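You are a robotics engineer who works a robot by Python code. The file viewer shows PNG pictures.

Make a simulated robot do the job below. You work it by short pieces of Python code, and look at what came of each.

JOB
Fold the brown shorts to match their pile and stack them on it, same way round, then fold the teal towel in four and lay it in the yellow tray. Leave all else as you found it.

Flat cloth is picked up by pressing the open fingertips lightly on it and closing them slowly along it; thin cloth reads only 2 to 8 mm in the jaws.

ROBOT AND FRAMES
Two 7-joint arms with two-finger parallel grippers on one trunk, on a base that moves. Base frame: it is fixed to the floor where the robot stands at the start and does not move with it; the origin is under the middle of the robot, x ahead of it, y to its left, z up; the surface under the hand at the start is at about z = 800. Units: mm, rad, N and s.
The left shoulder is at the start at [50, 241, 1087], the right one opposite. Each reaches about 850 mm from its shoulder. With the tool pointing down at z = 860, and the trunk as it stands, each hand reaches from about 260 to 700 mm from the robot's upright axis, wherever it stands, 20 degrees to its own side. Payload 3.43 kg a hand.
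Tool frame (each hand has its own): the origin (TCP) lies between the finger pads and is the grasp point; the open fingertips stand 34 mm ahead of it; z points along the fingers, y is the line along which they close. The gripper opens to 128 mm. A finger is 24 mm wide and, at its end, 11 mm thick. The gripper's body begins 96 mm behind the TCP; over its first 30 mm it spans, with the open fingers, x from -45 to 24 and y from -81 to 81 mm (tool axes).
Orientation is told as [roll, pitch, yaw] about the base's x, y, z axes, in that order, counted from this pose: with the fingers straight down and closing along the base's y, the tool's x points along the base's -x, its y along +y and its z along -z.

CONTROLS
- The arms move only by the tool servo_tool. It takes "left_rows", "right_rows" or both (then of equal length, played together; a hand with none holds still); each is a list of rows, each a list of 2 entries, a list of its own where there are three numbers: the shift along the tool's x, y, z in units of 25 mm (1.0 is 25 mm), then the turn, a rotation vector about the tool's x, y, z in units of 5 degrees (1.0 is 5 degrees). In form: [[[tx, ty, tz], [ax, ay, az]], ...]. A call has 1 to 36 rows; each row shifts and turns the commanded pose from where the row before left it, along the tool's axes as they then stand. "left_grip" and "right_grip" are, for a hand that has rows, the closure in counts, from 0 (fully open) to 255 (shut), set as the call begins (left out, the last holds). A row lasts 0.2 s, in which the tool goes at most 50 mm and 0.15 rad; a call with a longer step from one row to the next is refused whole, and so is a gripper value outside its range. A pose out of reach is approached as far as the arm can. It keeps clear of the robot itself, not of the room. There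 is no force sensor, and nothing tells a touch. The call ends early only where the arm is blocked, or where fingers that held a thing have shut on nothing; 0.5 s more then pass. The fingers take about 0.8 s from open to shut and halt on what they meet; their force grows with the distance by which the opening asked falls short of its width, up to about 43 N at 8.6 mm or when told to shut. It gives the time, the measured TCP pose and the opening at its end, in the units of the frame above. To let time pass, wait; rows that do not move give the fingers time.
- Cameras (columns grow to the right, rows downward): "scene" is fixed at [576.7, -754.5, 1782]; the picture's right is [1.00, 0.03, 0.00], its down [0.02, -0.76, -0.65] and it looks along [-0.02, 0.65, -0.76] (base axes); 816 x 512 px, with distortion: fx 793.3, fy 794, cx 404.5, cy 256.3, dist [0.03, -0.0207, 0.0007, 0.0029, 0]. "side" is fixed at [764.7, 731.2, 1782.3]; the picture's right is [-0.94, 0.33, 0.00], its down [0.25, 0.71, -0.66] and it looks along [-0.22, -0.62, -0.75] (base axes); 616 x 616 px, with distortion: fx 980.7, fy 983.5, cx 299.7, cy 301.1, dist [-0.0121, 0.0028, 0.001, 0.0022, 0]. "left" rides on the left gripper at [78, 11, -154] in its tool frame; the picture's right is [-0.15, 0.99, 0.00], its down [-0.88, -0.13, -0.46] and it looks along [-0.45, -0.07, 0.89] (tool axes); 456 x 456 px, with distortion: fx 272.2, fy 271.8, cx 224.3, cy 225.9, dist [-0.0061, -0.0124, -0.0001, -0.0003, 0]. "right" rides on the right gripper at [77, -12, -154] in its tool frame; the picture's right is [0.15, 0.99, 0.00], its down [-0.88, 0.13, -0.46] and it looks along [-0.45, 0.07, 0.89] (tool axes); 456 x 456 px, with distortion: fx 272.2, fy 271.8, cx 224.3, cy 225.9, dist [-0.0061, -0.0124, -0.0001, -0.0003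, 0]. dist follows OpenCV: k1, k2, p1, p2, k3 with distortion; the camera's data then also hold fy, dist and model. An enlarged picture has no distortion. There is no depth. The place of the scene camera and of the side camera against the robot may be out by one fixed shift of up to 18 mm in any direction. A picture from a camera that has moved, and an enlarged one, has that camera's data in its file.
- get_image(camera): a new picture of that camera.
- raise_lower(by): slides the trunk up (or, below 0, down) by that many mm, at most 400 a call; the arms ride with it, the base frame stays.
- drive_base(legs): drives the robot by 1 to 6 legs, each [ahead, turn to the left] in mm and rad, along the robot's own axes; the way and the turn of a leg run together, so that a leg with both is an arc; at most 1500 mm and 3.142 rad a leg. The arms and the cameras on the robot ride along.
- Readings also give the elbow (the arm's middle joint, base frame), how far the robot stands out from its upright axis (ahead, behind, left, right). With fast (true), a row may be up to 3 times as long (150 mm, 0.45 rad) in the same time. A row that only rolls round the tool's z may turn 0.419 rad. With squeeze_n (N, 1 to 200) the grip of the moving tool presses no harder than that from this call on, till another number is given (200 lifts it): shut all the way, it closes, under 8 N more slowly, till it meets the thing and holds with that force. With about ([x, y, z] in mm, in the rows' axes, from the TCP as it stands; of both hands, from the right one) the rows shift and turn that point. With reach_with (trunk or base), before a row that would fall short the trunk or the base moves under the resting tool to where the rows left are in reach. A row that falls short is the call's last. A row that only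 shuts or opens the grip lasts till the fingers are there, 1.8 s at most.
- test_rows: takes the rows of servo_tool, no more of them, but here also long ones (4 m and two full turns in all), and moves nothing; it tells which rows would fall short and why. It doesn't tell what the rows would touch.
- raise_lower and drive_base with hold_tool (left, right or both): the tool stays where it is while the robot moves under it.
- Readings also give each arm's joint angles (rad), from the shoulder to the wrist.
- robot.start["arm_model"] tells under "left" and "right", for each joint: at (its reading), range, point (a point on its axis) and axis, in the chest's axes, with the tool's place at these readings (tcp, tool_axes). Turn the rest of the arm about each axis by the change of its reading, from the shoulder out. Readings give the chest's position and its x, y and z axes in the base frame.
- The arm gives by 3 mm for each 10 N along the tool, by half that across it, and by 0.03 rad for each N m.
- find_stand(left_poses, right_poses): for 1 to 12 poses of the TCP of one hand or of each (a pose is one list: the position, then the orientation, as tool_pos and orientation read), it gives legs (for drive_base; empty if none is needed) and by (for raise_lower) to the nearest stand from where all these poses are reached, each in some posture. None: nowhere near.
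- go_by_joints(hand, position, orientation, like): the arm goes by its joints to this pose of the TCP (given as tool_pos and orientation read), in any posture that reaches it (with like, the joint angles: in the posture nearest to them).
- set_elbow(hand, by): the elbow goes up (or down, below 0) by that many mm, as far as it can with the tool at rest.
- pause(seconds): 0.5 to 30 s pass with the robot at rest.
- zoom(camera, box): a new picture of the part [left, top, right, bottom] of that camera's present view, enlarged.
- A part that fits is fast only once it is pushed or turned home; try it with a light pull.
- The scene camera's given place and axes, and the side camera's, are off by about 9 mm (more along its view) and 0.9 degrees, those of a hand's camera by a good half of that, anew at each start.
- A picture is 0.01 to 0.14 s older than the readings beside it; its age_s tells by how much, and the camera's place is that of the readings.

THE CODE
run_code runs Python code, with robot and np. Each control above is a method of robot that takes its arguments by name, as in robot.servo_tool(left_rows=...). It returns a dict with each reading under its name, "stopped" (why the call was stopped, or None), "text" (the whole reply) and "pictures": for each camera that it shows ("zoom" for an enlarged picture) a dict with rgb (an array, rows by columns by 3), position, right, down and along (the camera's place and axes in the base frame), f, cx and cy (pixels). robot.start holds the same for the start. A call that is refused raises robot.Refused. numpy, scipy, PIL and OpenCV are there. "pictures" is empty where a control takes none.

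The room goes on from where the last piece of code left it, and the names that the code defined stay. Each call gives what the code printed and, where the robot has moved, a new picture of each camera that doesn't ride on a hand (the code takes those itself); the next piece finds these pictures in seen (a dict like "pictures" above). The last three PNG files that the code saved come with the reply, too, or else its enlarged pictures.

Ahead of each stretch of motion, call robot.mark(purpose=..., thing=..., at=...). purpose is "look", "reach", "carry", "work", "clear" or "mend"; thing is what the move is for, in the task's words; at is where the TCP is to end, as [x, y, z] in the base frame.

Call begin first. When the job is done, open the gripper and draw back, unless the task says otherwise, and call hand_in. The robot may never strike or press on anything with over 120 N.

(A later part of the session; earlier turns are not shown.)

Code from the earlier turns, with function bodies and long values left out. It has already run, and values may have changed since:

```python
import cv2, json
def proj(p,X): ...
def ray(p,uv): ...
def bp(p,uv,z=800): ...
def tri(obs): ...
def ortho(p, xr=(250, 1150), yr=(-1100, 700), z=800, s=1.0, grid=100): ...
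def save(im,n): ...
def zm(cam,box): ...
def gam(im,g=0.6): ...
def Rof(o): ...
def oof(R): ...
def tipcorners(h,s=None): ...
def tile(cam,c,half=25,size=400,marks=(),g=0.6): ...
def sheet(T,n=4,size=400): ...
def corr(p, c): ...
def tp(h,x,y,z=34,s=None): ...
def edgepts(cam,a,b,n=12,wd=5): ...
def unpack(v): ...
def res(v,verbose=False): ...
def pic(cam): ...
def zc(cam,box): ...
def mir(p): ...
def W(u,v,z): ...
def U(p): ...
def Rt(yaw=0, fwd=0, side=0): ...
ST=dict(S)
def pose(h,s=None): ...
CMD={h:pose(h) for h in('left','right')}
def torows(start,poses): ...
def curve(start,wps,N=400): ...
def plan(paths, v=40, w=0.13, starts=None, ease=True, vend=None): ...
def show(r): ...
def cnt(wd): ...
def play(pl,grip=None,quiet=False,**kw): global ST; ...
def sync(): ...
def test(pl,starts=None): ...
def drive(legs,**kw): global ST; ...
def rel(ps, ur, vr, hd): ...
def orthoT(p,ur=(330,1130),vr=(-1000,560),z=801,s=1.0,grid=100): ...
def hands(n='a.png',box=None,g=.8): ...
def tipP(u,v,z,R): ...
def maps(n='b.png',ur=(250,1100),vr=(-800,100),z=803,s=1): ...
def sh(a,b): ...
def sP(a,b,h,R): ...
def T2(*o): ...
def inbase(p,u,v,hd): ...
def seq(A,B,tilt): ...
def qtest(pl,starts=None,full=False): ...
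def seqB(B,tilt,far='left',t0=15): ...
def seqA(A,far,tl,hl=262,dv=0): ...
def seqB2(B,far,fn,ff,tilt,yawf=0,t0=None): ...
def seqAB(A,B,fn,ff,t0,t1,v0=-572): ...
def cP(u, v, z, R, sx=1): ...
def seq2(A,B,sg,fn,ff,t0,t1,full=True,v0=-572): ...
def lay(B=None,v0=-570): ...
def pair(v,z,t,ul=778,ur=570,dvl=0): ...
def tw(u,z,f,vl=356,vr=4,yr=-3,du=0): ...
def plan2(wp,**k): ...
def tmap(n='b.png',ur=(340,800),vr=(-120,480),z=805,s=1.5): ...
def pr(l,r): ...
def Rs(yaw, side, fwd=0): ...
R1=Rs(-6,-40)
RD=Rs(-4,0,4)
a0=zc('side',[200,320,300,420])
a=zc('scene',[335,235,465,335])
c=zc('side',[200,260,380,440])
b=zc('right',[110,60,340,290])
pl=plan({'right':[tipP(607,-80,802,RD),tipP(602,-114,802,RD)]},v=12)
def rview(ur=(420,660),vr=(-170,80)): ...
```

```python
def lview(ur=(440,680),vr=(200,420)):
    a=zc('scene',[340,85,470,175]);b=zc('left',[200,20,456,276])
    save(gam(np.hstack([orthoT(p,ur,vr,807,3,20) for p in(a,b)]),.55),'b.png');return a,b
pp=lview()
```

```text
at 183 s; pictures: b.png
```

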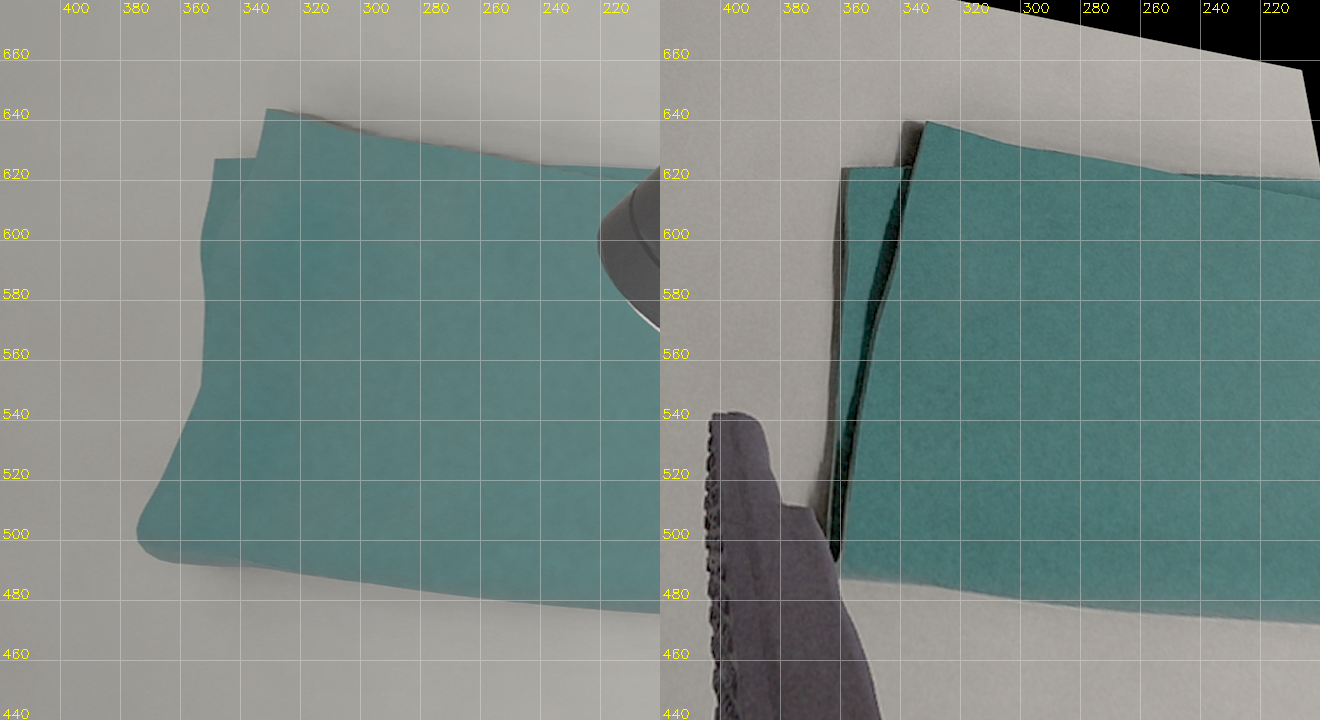

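```python
RD2=Rs(-4,-3,0);RL=Rs(177,-2,3)
robot.mark(purpose='mend',thing='teal towel',at=list(tipP(594,-139,802,RD2)[0]))
pl=plan({'right':[tipP(602,-115,822,RD),tipP(583,-131,830,RD2),tipP(561,-134,820,RD2),tipP(560,-134,802,RD2)],
         'left':[tipP(600,400,890,Rs(177,-1,1)),tipP(625,372,865,RL),tipP(640,354,845,RL),tipP(641.5,352,830,RL)]},v=18)
print(qtest(pl));r=play(pl)
pl=plan({'right':[tipP(578,-138,802,RD2),tipP(594,-139,802,RD2)],'left':[tipP(641.5,352,815,RL),tipP(641.5,352,802,RL)]},v=10)
r=play(pl)
pp=rview()
```

```text
OK
left uvz [639.4 353.2 863.8] err [-0.4 -0.1 -0.1] 0.1deg w 46.2 q [ 1.86  0.51 -1.98  1.44 -1.29  1.29  0.79] elb [ 418.  568. 1158.]
right uvz [ 560.6 -132.4  837.9] err [ 0.5 -0.2  1.9] 0.1deg w 0.0 q [ 1.89  0.98 -2.04  1.75 -1.47  1.39 -2.35] elb [ 326. -296. 1136.]
t 184.9 base uv [ 95.2 191.5] head -0.0 chest z 1085.7 stopped None
left uvz [639.4 352.9 839. ] err [-0.4 -0.4  3.1] 0.3deg w 46.2 q [ 1.82  0.51 -1.99  1.44 -1.32  1.25  0.8 ] elb [ 421.  568. 1146.]
right uvz [ 594.5 -137.4  837.9] err [ 0.3 -0.2  1.9] 0.1deg w 0.0 q [ 1.85  0.9  -2.01  1.59 -1.44  1.39 -2.44] elb [ 346. -281. 1135.]
t 186.6 base uv [ 95.2 191.5] head -0.0 chest z 1085.6 stopped None
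at 187 s; pictures: scene, side, c.png, a.png, b.png
```

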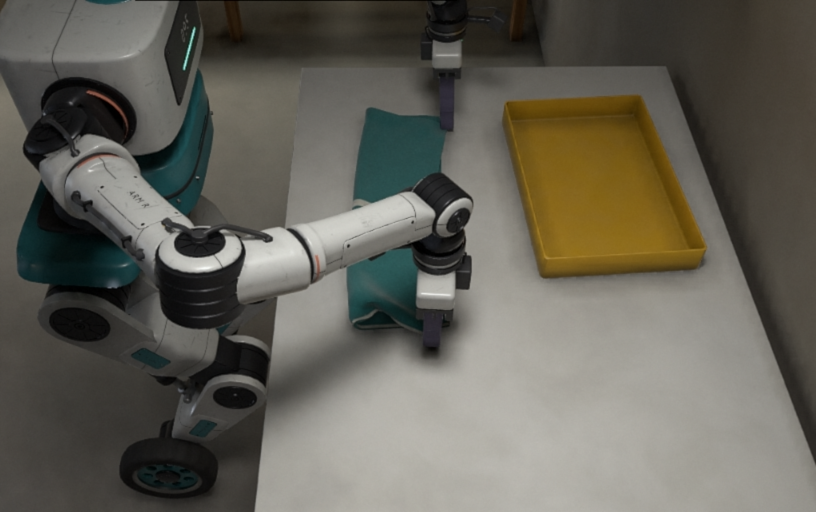

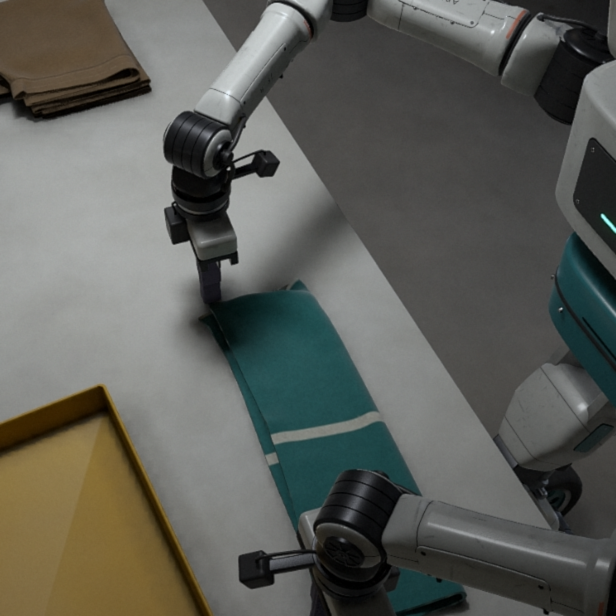

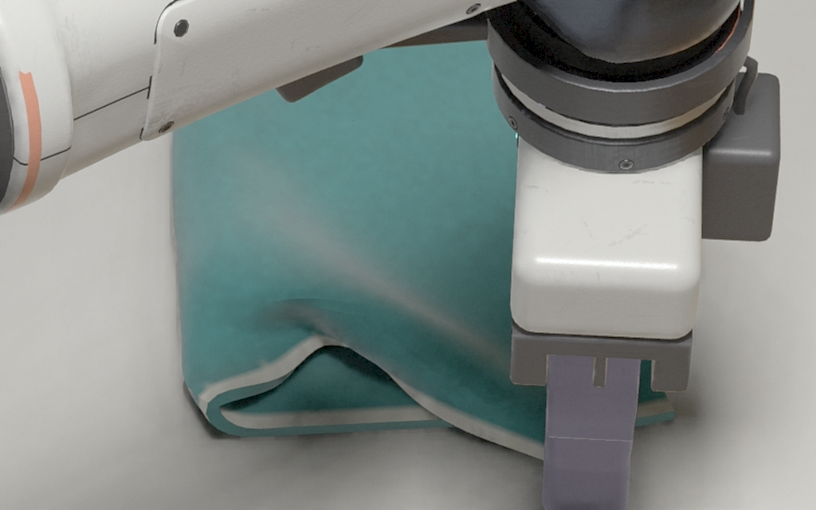

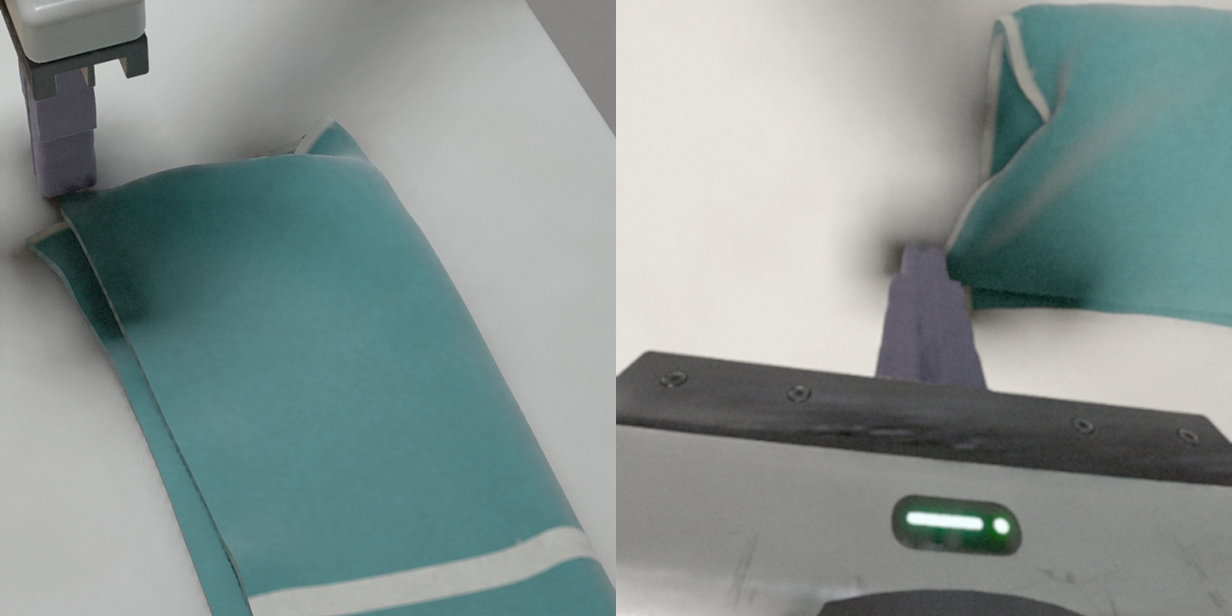

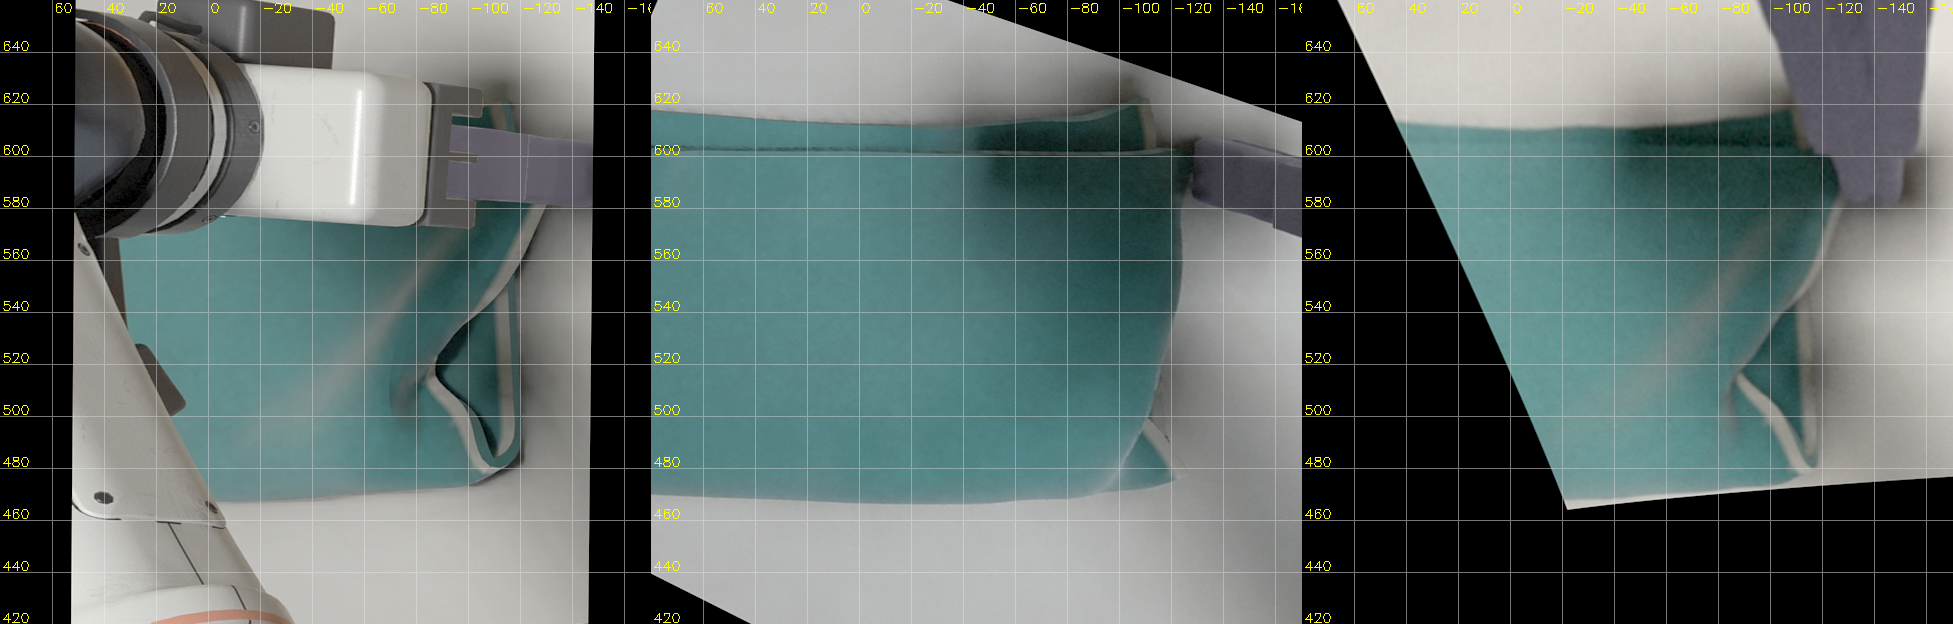

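```python
robot.mark(purpose='mend',thing='teal towel',at=list(tipP(639,375,802,RL)[0]))
play({'right':[tipP(594,-139,808,RD2)]},quiet=True)
pl=plan({'right':[tipP(580,-135,835,Rs(-3,0)),tipP(555,-120,860,Rs(-3,4))],'left':[tipP(641,364,802.3,RL),tipP(640,375,802.3,RL)]},v=12)
r=play(pl)
pp=rview();ps=hands('a.png')
tmap('b.png',(380,780),(-180,480),806,1.5)
```

```text
left uvz [638.6 374.5 839.1] err [ 0.3 -1.8  2.9] 0.5deg w 46.5 q [ 1.83  0.56 -2.02  1.46 -1.31  1.23  0.76] elb [ 413.  583. 1149.]
right uvz [ 555.3 -122.7  894.1] err [ 0.4 -0.4  0.2] 0.3deg w 0.0 q [ 1.96  1.05 -1.93  1.76 -1.35  1.47 -2.42] elb [ 307. -309. 1144.]
t 189.3 base uv [ 95.2 191.5] head -0.0 chest z 1086.6 stopped None
at 189 s; pictures: scene, side, c.png, a.png, b.png
```

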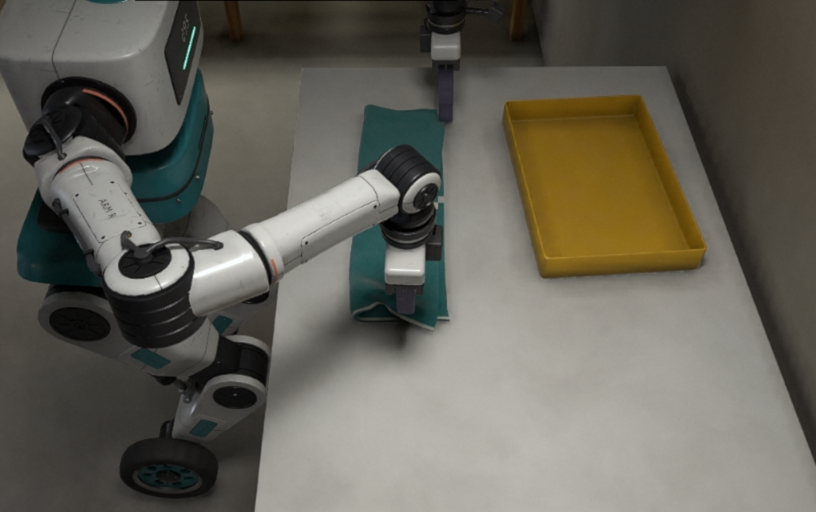

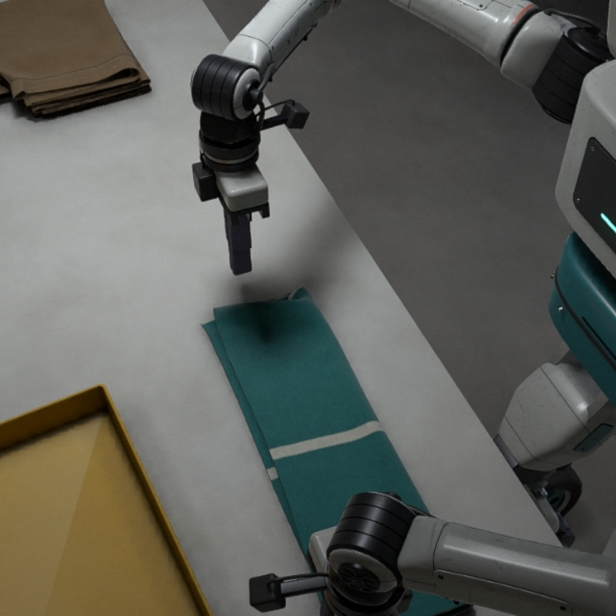

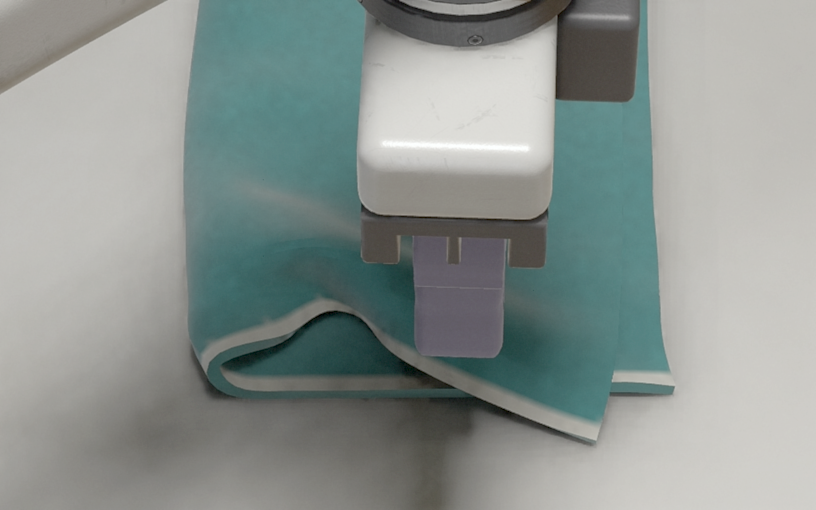

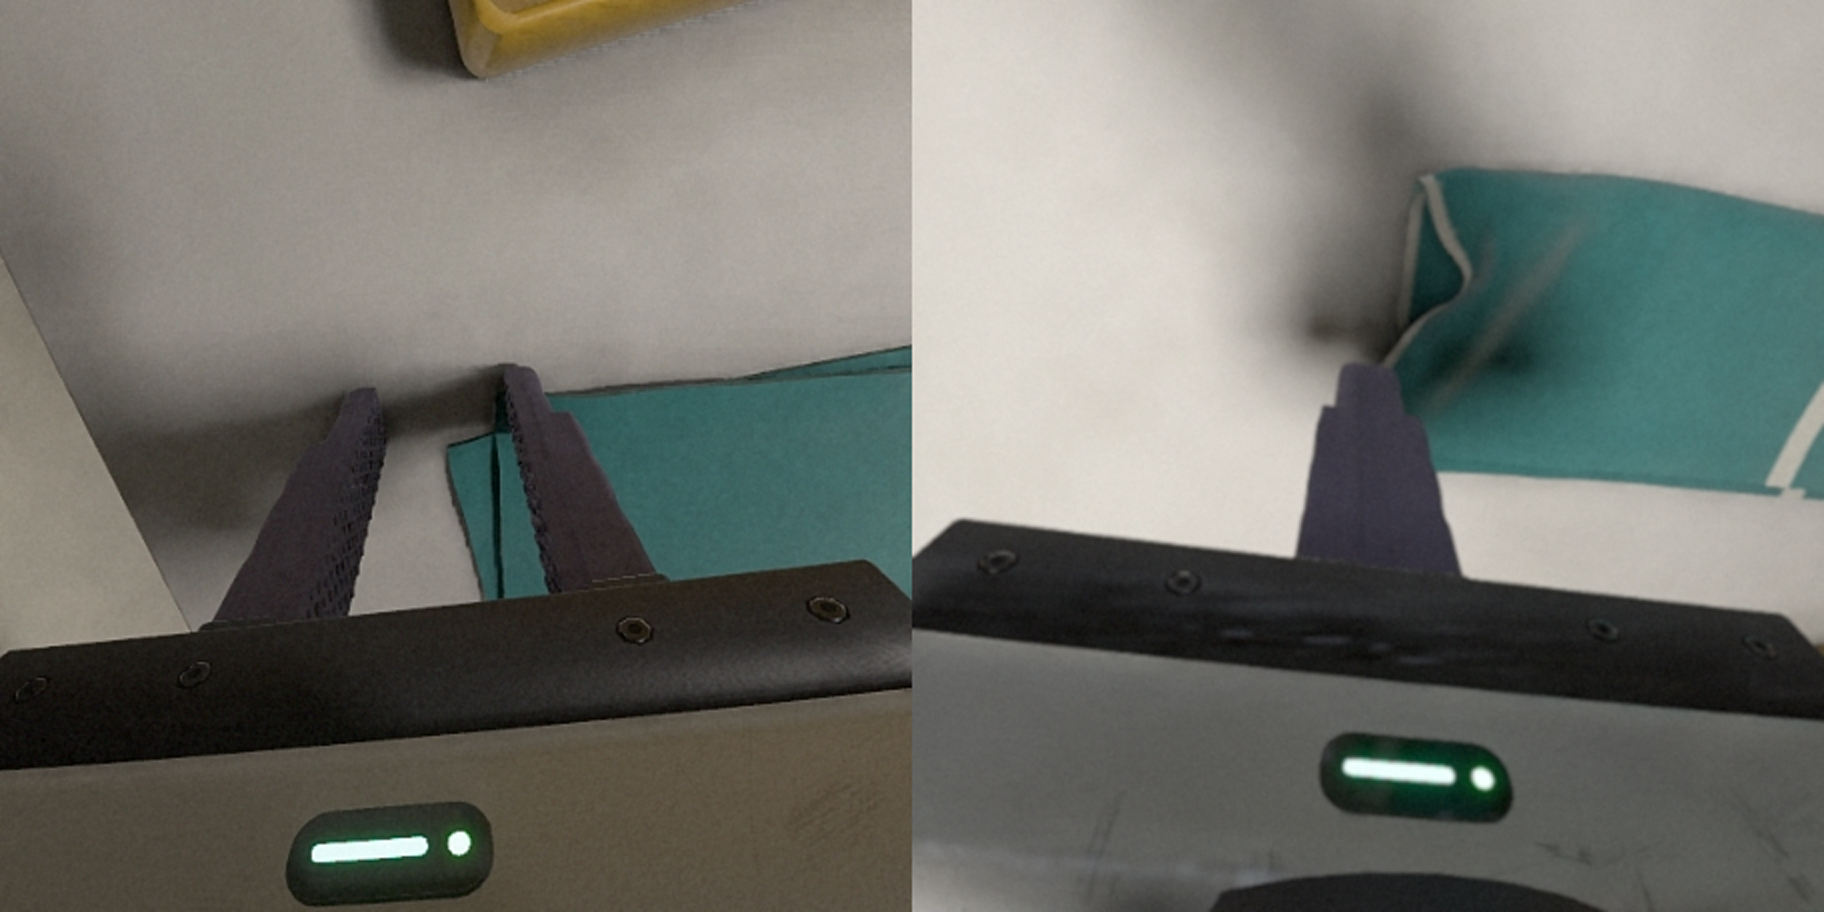

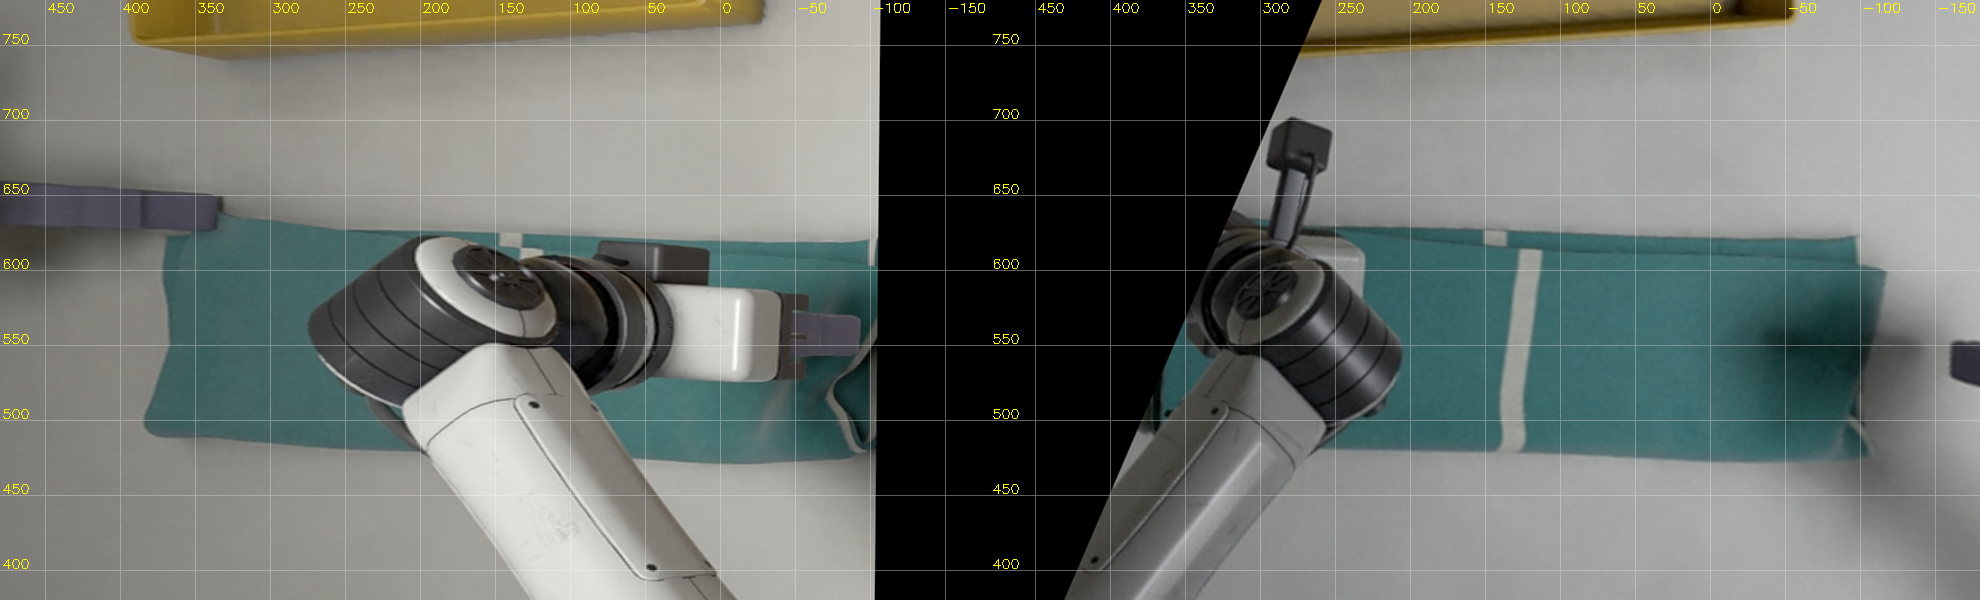

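```python
RD=Rs(-3,0,3)
robot.mark(purpose='mend',thing='teal towel',at=list(tipP(622,-88,802,RD)[0]))
pl=plan({'right':[tipP(615,-92,838,RD),tipP(622,-88,816,RD),tipP(622,-88,802,RD)]},v=24)
r=play(pl)
robot.mark(purpose='mend',thing='teal towel',at=list(tipP(640,396,802.5,RL)[0]))
pl=plan({'left':[tipP(640,396,802.5,RL)]},v=10)
r=play(pl)
pp=rview();ps=hands('a.png')
tmap('b.png',(380,780),(-180,480),806,1.5)
```

```text
left uvz [638.5 374.7 839.3] err [ 0.2 -1.6  3.1] 0.5deg w 46.5 q [ 1.84  0.56 -2.02  1.46 -1.31  1.23  0.76] elb [ 413.  583. 1149.]
right uvz [621.2 -88.2 838. ] err [ 0.9 -0.3  2. ] 0.1deg w 0.0 q [ 1.82  0.8  -1.97  1.55 -1.43  1.32 -2.39] elb [ 370. -259. 1134.]
t 191.0 base uv [ 95.2 191.5] head -0.0 chest z 1085.7 stopped None
left uvz [638.3 395.3 838.4] err [ 0. -2.  2.] 0.5deg w 46.5 q [ 1.84  0.61 -2.02  1.47 -1.32  1.24  0.72] elb [ 405.  596. 1147.]
right uvz [621.1 -87.9 838.1] err [ 0.9 -0.   2.1] 0.2deg w 0.0 q [ 1.82  0.81 -1.97  1.55 -1.43  1.32 -2.39] elb [ 370. -259. 1134.]
t 192.0 base uv [ 95.2 191.5] head -0.0 chest z 1085.6 stopped None
at 192 s; pictures: scene, side, c.png, a.png, b.png
```

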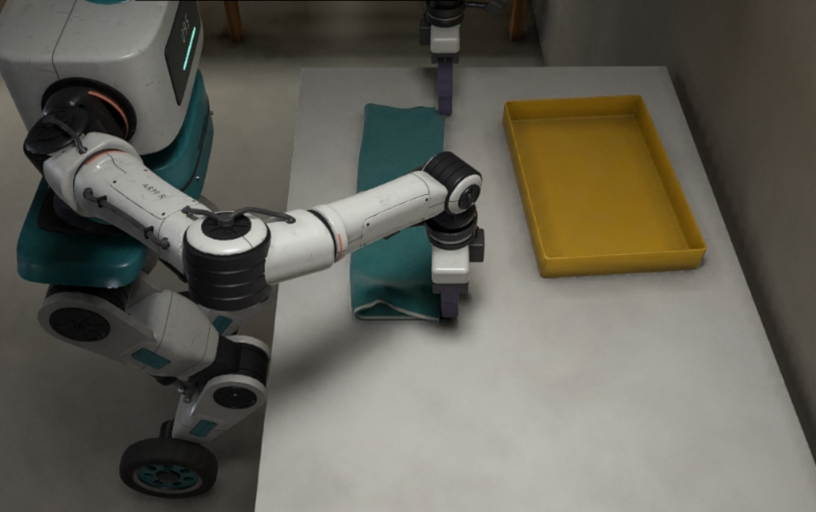

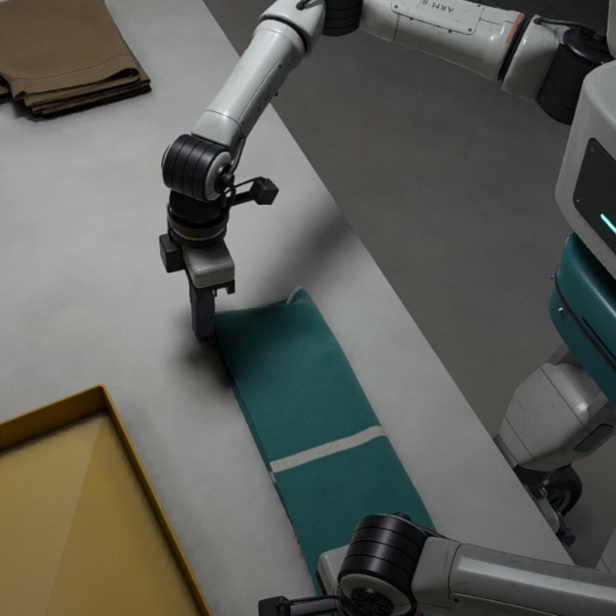

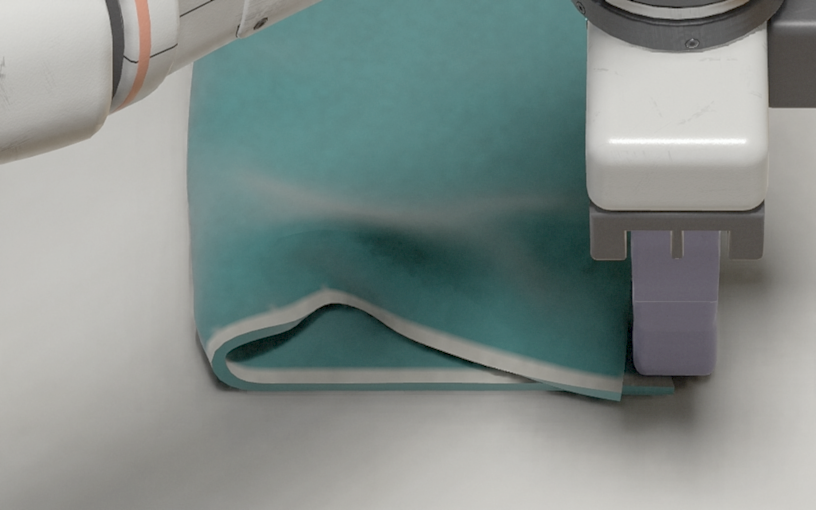

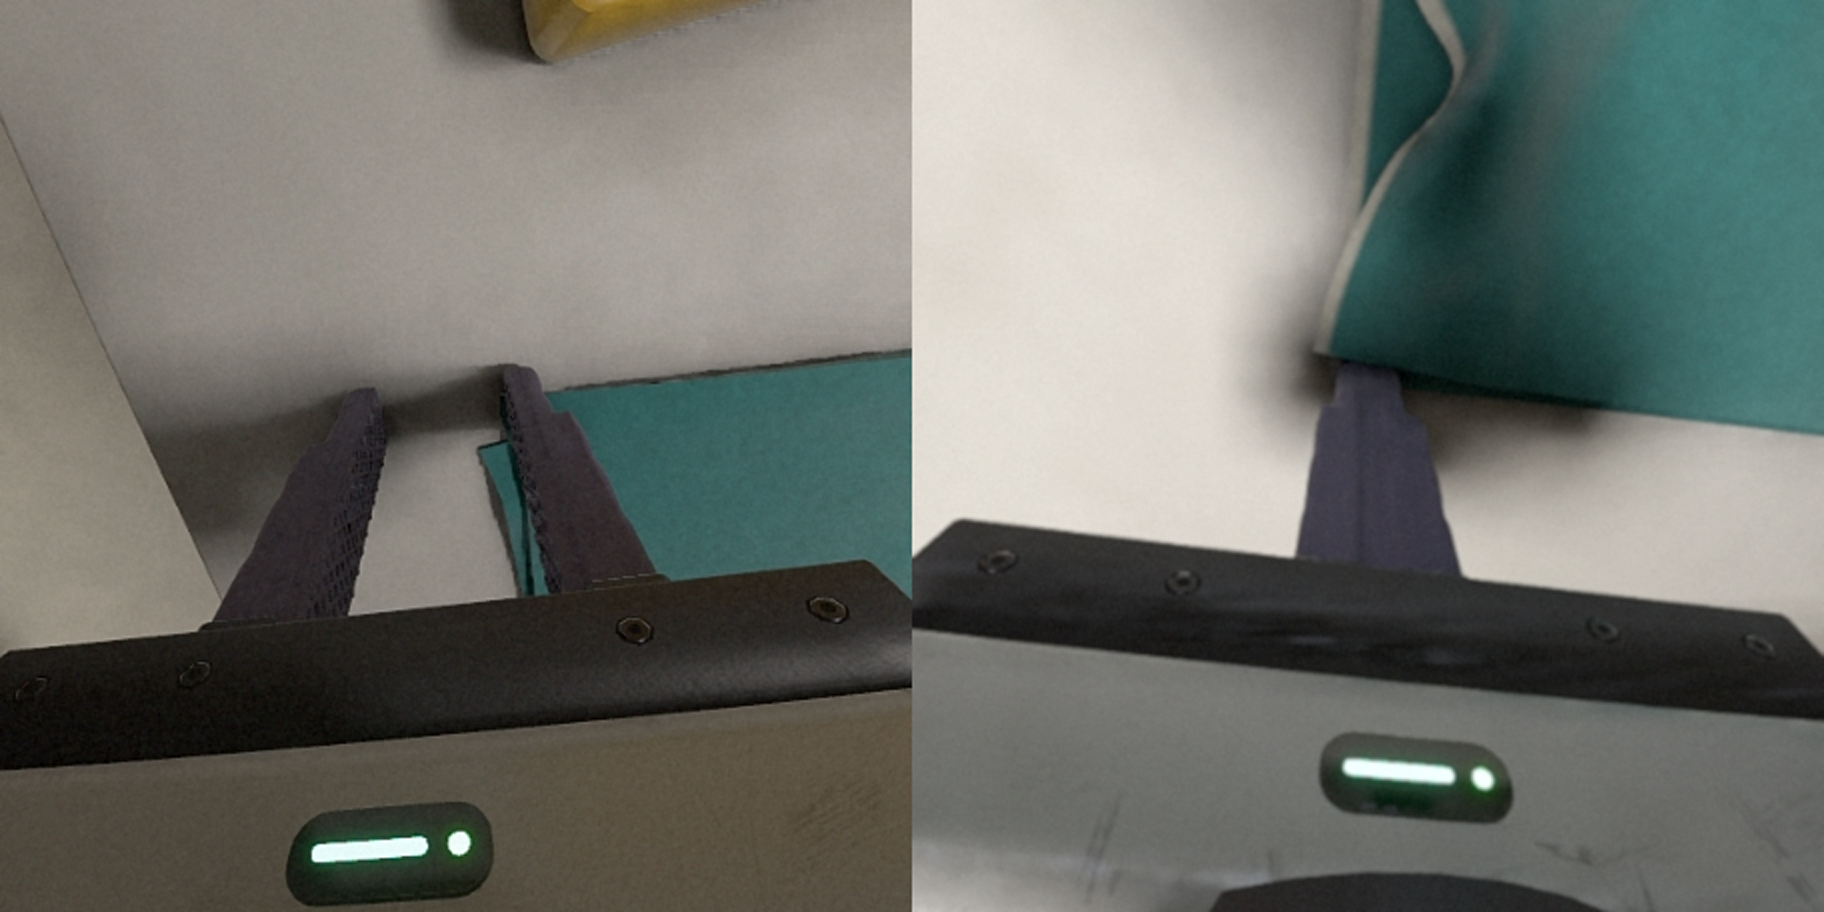

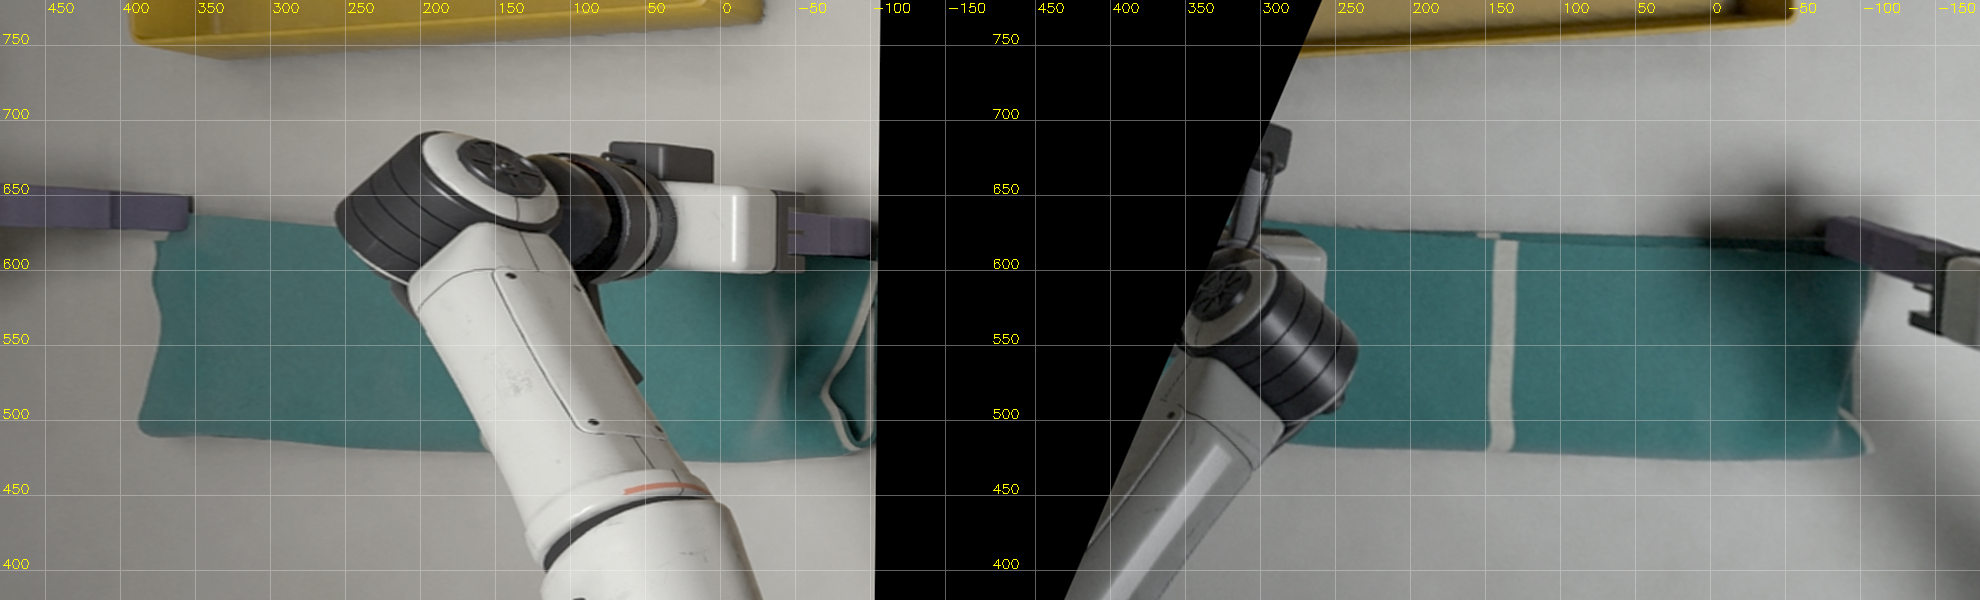

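```python
print(ST['stands out'],ST['trunk travel left (down, up)'])
def f2(v,z,du=0,sl=8,sr=8,fl=0,fr=15,vr=None):
    return tipP(592+du,v,z,Rt(180,fl,sl)),tipP(500+du,v if vr is None else vr,z,Rt(0,fr,sr))
def hyp(wps,ur,vr,hd,pre=[]):
    w=[(rel(a,ur,vr,hd),rel(b,ur,vr,hd)) for a,b in wps]
    return qtest(plan2(pre+w,v=60,w=.2))
up=[(tipP(600,380,880,Rt(177,0,0)),tipP(560,-60,880,Rt(-3,5,0)))]
for ur in (150,166):
  for hd in (-20,-28,-35):
    print(ur,hd,hyp([f2(-93,860),f2(-93,804),f2(-70,815),f2(-30,880,sl=4,sr=8),f2(60,930,5,0,10)],ur,191,hd,up))
```

```text
[630.0, 280.0, 480.0, 520.0] [-257.0, 144.0]
150 -20 l 8-9/14 hits the robot's body 37.0
150 -28 OK
150 -35 OK
166 -20 l 8-9/14 hits the robot's body 34.0
166 -28 OK
166 -35 OK
at 192 s; pictures: scene, side
```

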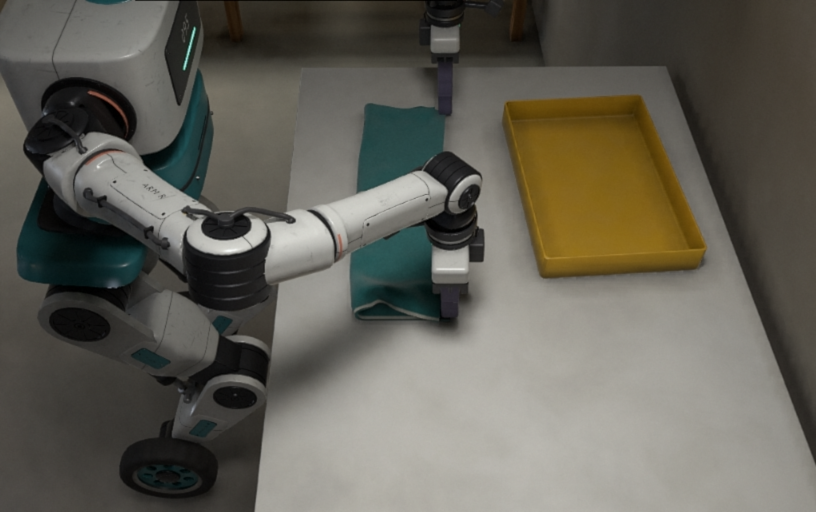

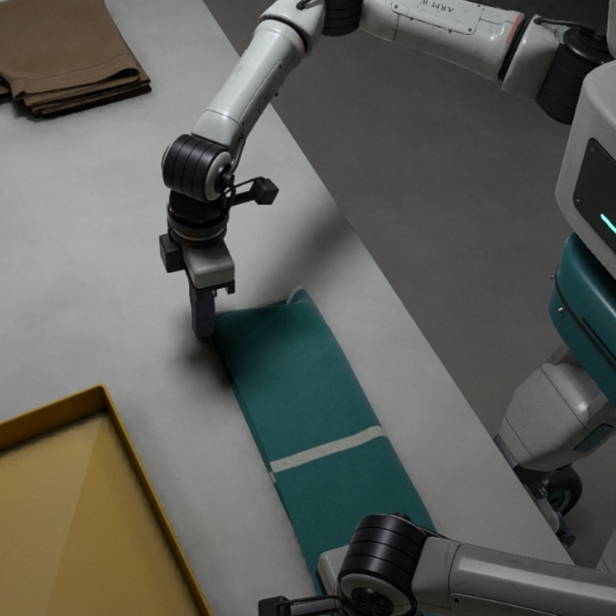

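```python
def hyp2(segs,pre=[]):
    w=[]
    for wps,ur,vr,hd in segs: w+=[(rel(a,ur,vr,hd),rel(b,ur,vr,hd)) for a,b in wps]
    return qtest(plan2(pre+w,v=60,w=.2))
for hd in (-5,0,8,15,25):
  for sr,sl,fr in ((10,0,15),(25,0,10),(35,0,8),(35,-10,0)):
    s1=([f2(-93,860),f2(100,940,5,0,12)],166,191,-28)
    s2=([f2(100,940,5,0,12),f2(230,925,8,sl*.6,sr*.7+4,0,(15+fr)/2),f2(340,825,10,sl,sr,0,fr)],166,191,hd)
    print(hd,sr,sl,fr,hyp2([s1,s2],up))
print(robot.test_rows(**{h+'_rows':torows(CMD[h],[up[0][i],rel(f2(-93,860)[i],166,191,-28)]) for i,h in enumerate(('left','right'))})['text'])
```

```text
-5 10 0 15 OK
-5 25 0 10 OK
-5 35 0 8 OK
-5 35 -10 0 OK
0 10 0 15 OK
0 25 0 10 OK
0 35 0 8 OK
0 35 -10 0 OK
8 10 0 15 OK
8 25 0 10 OK
8 35 0 8 OK
8 35 -10 0 OK
15 10 0 15 l 16-18/23 hits the robot's body 4.0 | r 16-18/23 joint 4 19.0
15 25 0 10 l 16-18/23 hits the robot's body 5.0 | r 16-18/23 joint 4 19.0
15 35 0 8 l 16-18/23 hits the robot's body 8.0 | r 16-19/23 joint 4 22.0
15 35 -10 0 l 16-18/23 hits the robot's body 13.0 | r 16-18/23 joint 4 23.0
25 10 0 15 l 16-20/24 hits the robot's body 5.0 | r 15-20/24 hits the robot's body 46.0
25 25 0 10 l 16-20/24 hits the robot's body 5.0 | r 15-21/24 hits the robot's body 46.0
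25 35 0 8 l 16-20/24 hits the robot's body 9.0 | r 15-22/24 hits the robot's body 49.0
25 35 -10 0 l 16-20/24 hits the robot's body 14.0 | r 14-21/24 hits the robot's body 6.0
every row is in reach
at 192 s; pictures: scene, side
```

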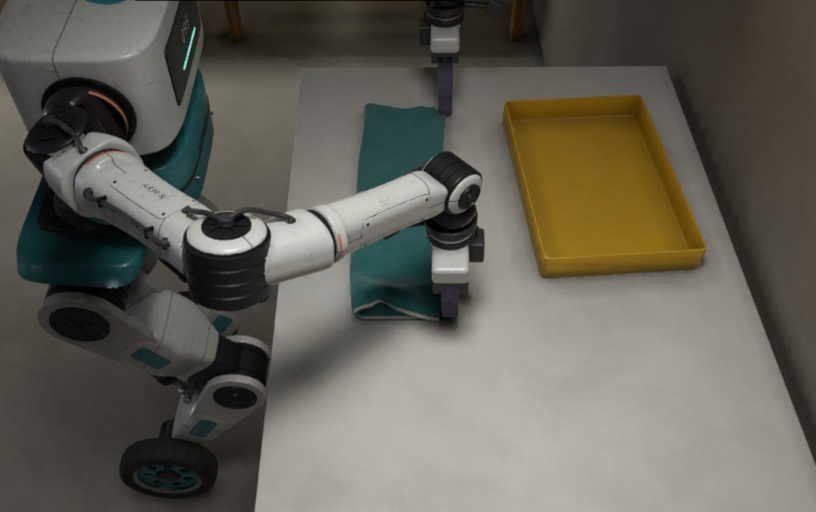

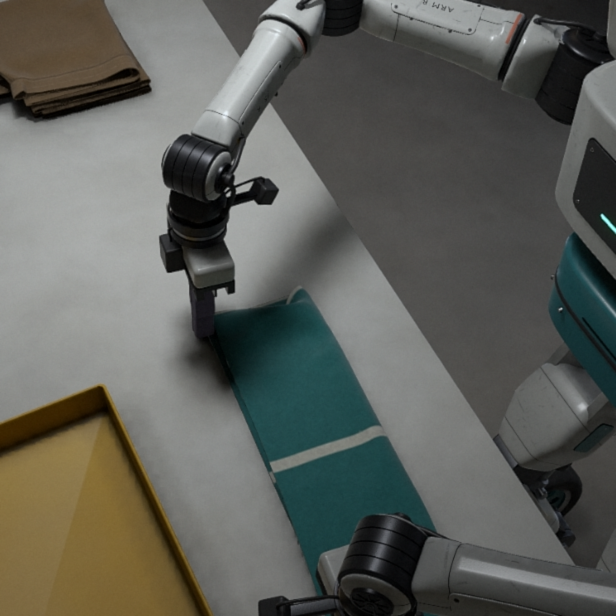

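```python
for hd in (-22,-24,-28):
  for sr,sl,fr in ((10,0,15),(30,0,10),(45,0,5),(45,20,12)):
    s1=([f2(-93,860),f2(-93,804),f2(100,940,5,0,12),f2(230,925,8,sl*.6,sr*.7+4,0,(15+fr)/2),f2(340,825,10,sl,sr,0,fr)],166,191,hd)
    print(hd,sr,sl,fr,hyp2([s1],up))
for sep in (100,80,60,30):
  for fr in (0,8,15):
    print(sep,fr,hyp([(tipP(592,-93,860,Rt(180,0,8)),tipP(592-sep,-93,860,Rt(0,fr,8)))],166,191,-28,up))
```

```text
-22 10 0 15 l 8-9/19 hits the robot's body 32.0 | r 17-19/19 hits the robot's body 19.0
-22 30 0 10 l 8-9/19 hits the robot's body 32.0
-22 45 0 5 l 8-9/19 hits the robot's body 32.0
-22 45 20 12 l 8-9/19 hits the robot's body 31.0
-24 10 0 15 l 7-8/18 hits the robot's body 10.0 | r 16-18/18 hits the robot's body 38.0
-24 30 0 10 l 7-8/18 hits the robot's body 10.0
-24 45 0 5 l 7-8/18 hits the robot's body 10.0
-24 45 20 12 l 7-8/18 hits the robot's body 7.0
-28 10 0 15 r 15-18/18 hits the robot's body 5.0
-28 30 0 10 OK
-28 45 0 5 OK
-28 45 20 12 OK
100 0 OK
100 8 OK
100 15 OK
80 0 OK
80 8 OK
80 15 OK
60 0 l 8-8/8 hits the other arm 13.0 | r 8-8/8 hits the other arm 11.0
60 8 OK
60 15 OK
30 0 l 7-8/8 hits the other arm 16.0 | r 7-8/8 hits the other arm 9.0
30 8 OK
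30 15 OK
at 192 s; pictures: scene, side
```

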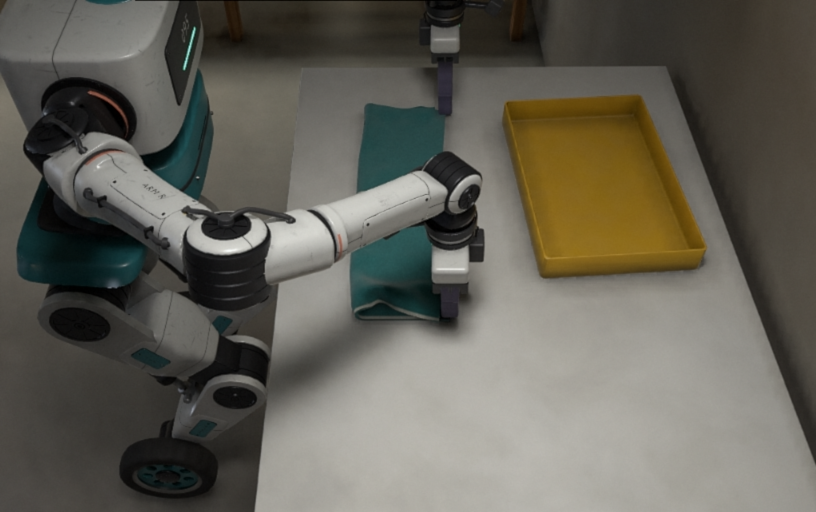

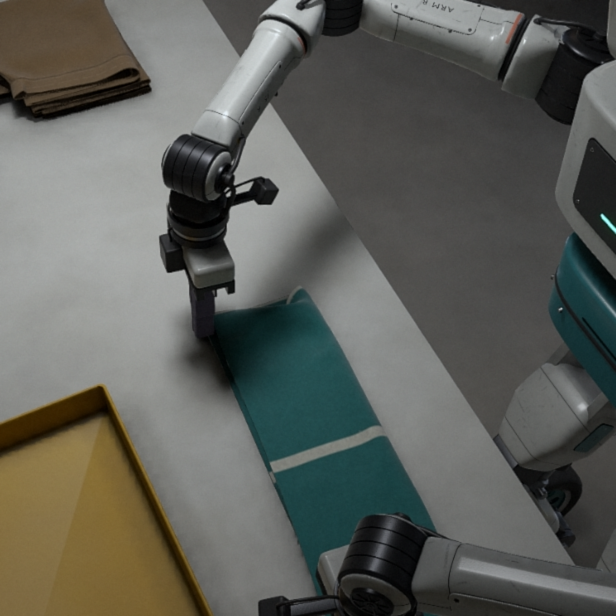

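```python
for hd in (-25,-27,-29):
  th=np.radians(hd);L=73;ur=95.2+L*np.sin(th)/th;vr=191.5+L*(1-np.cos(th))/th
  for sr,se in ((25,30),(30,38),(35,45)):
    s1=([f2(-93,860),f2(-93,802),f2(100,940,5,0,12),f2(230,925,8,0,sr*.7+4,0,13),f2(340,825,10,0,sr,0,12),f2(395,825,10,0,se,0,12)],ur,vr,hd)
    print(hd,round(ur),round(vr),sr,se,hyp2([s1],up))
pp=rview((440,660),(-150,70))
```

```text
-25 166 176 25 30 r 17-19/19 hits the robot's body 28.0
-25 166 176 30 38 r 18-19/19 hits the robot's body 13.0
-25 166 176 35 45 OK
-27 166 175 25 30 r 17-19/19 hits the robot's body 47.0
-27 166 175 30 38 r 18-19/19 hits the robot's body 37.0
-27 166 175 35 45 r 19-19/19 hits the robot's body 6.0
-29 165 173 25 30 r 17-19/19 hits the robot's body 46.0
-29 165 173 30 38 r 17-19/19 hits the robot's body 17.0
-29 165 173 35 45 r 18-19/19 hits the robot's body 18.0
at 192 s; pictures: scene, side, c.png, a.png, b.png
```

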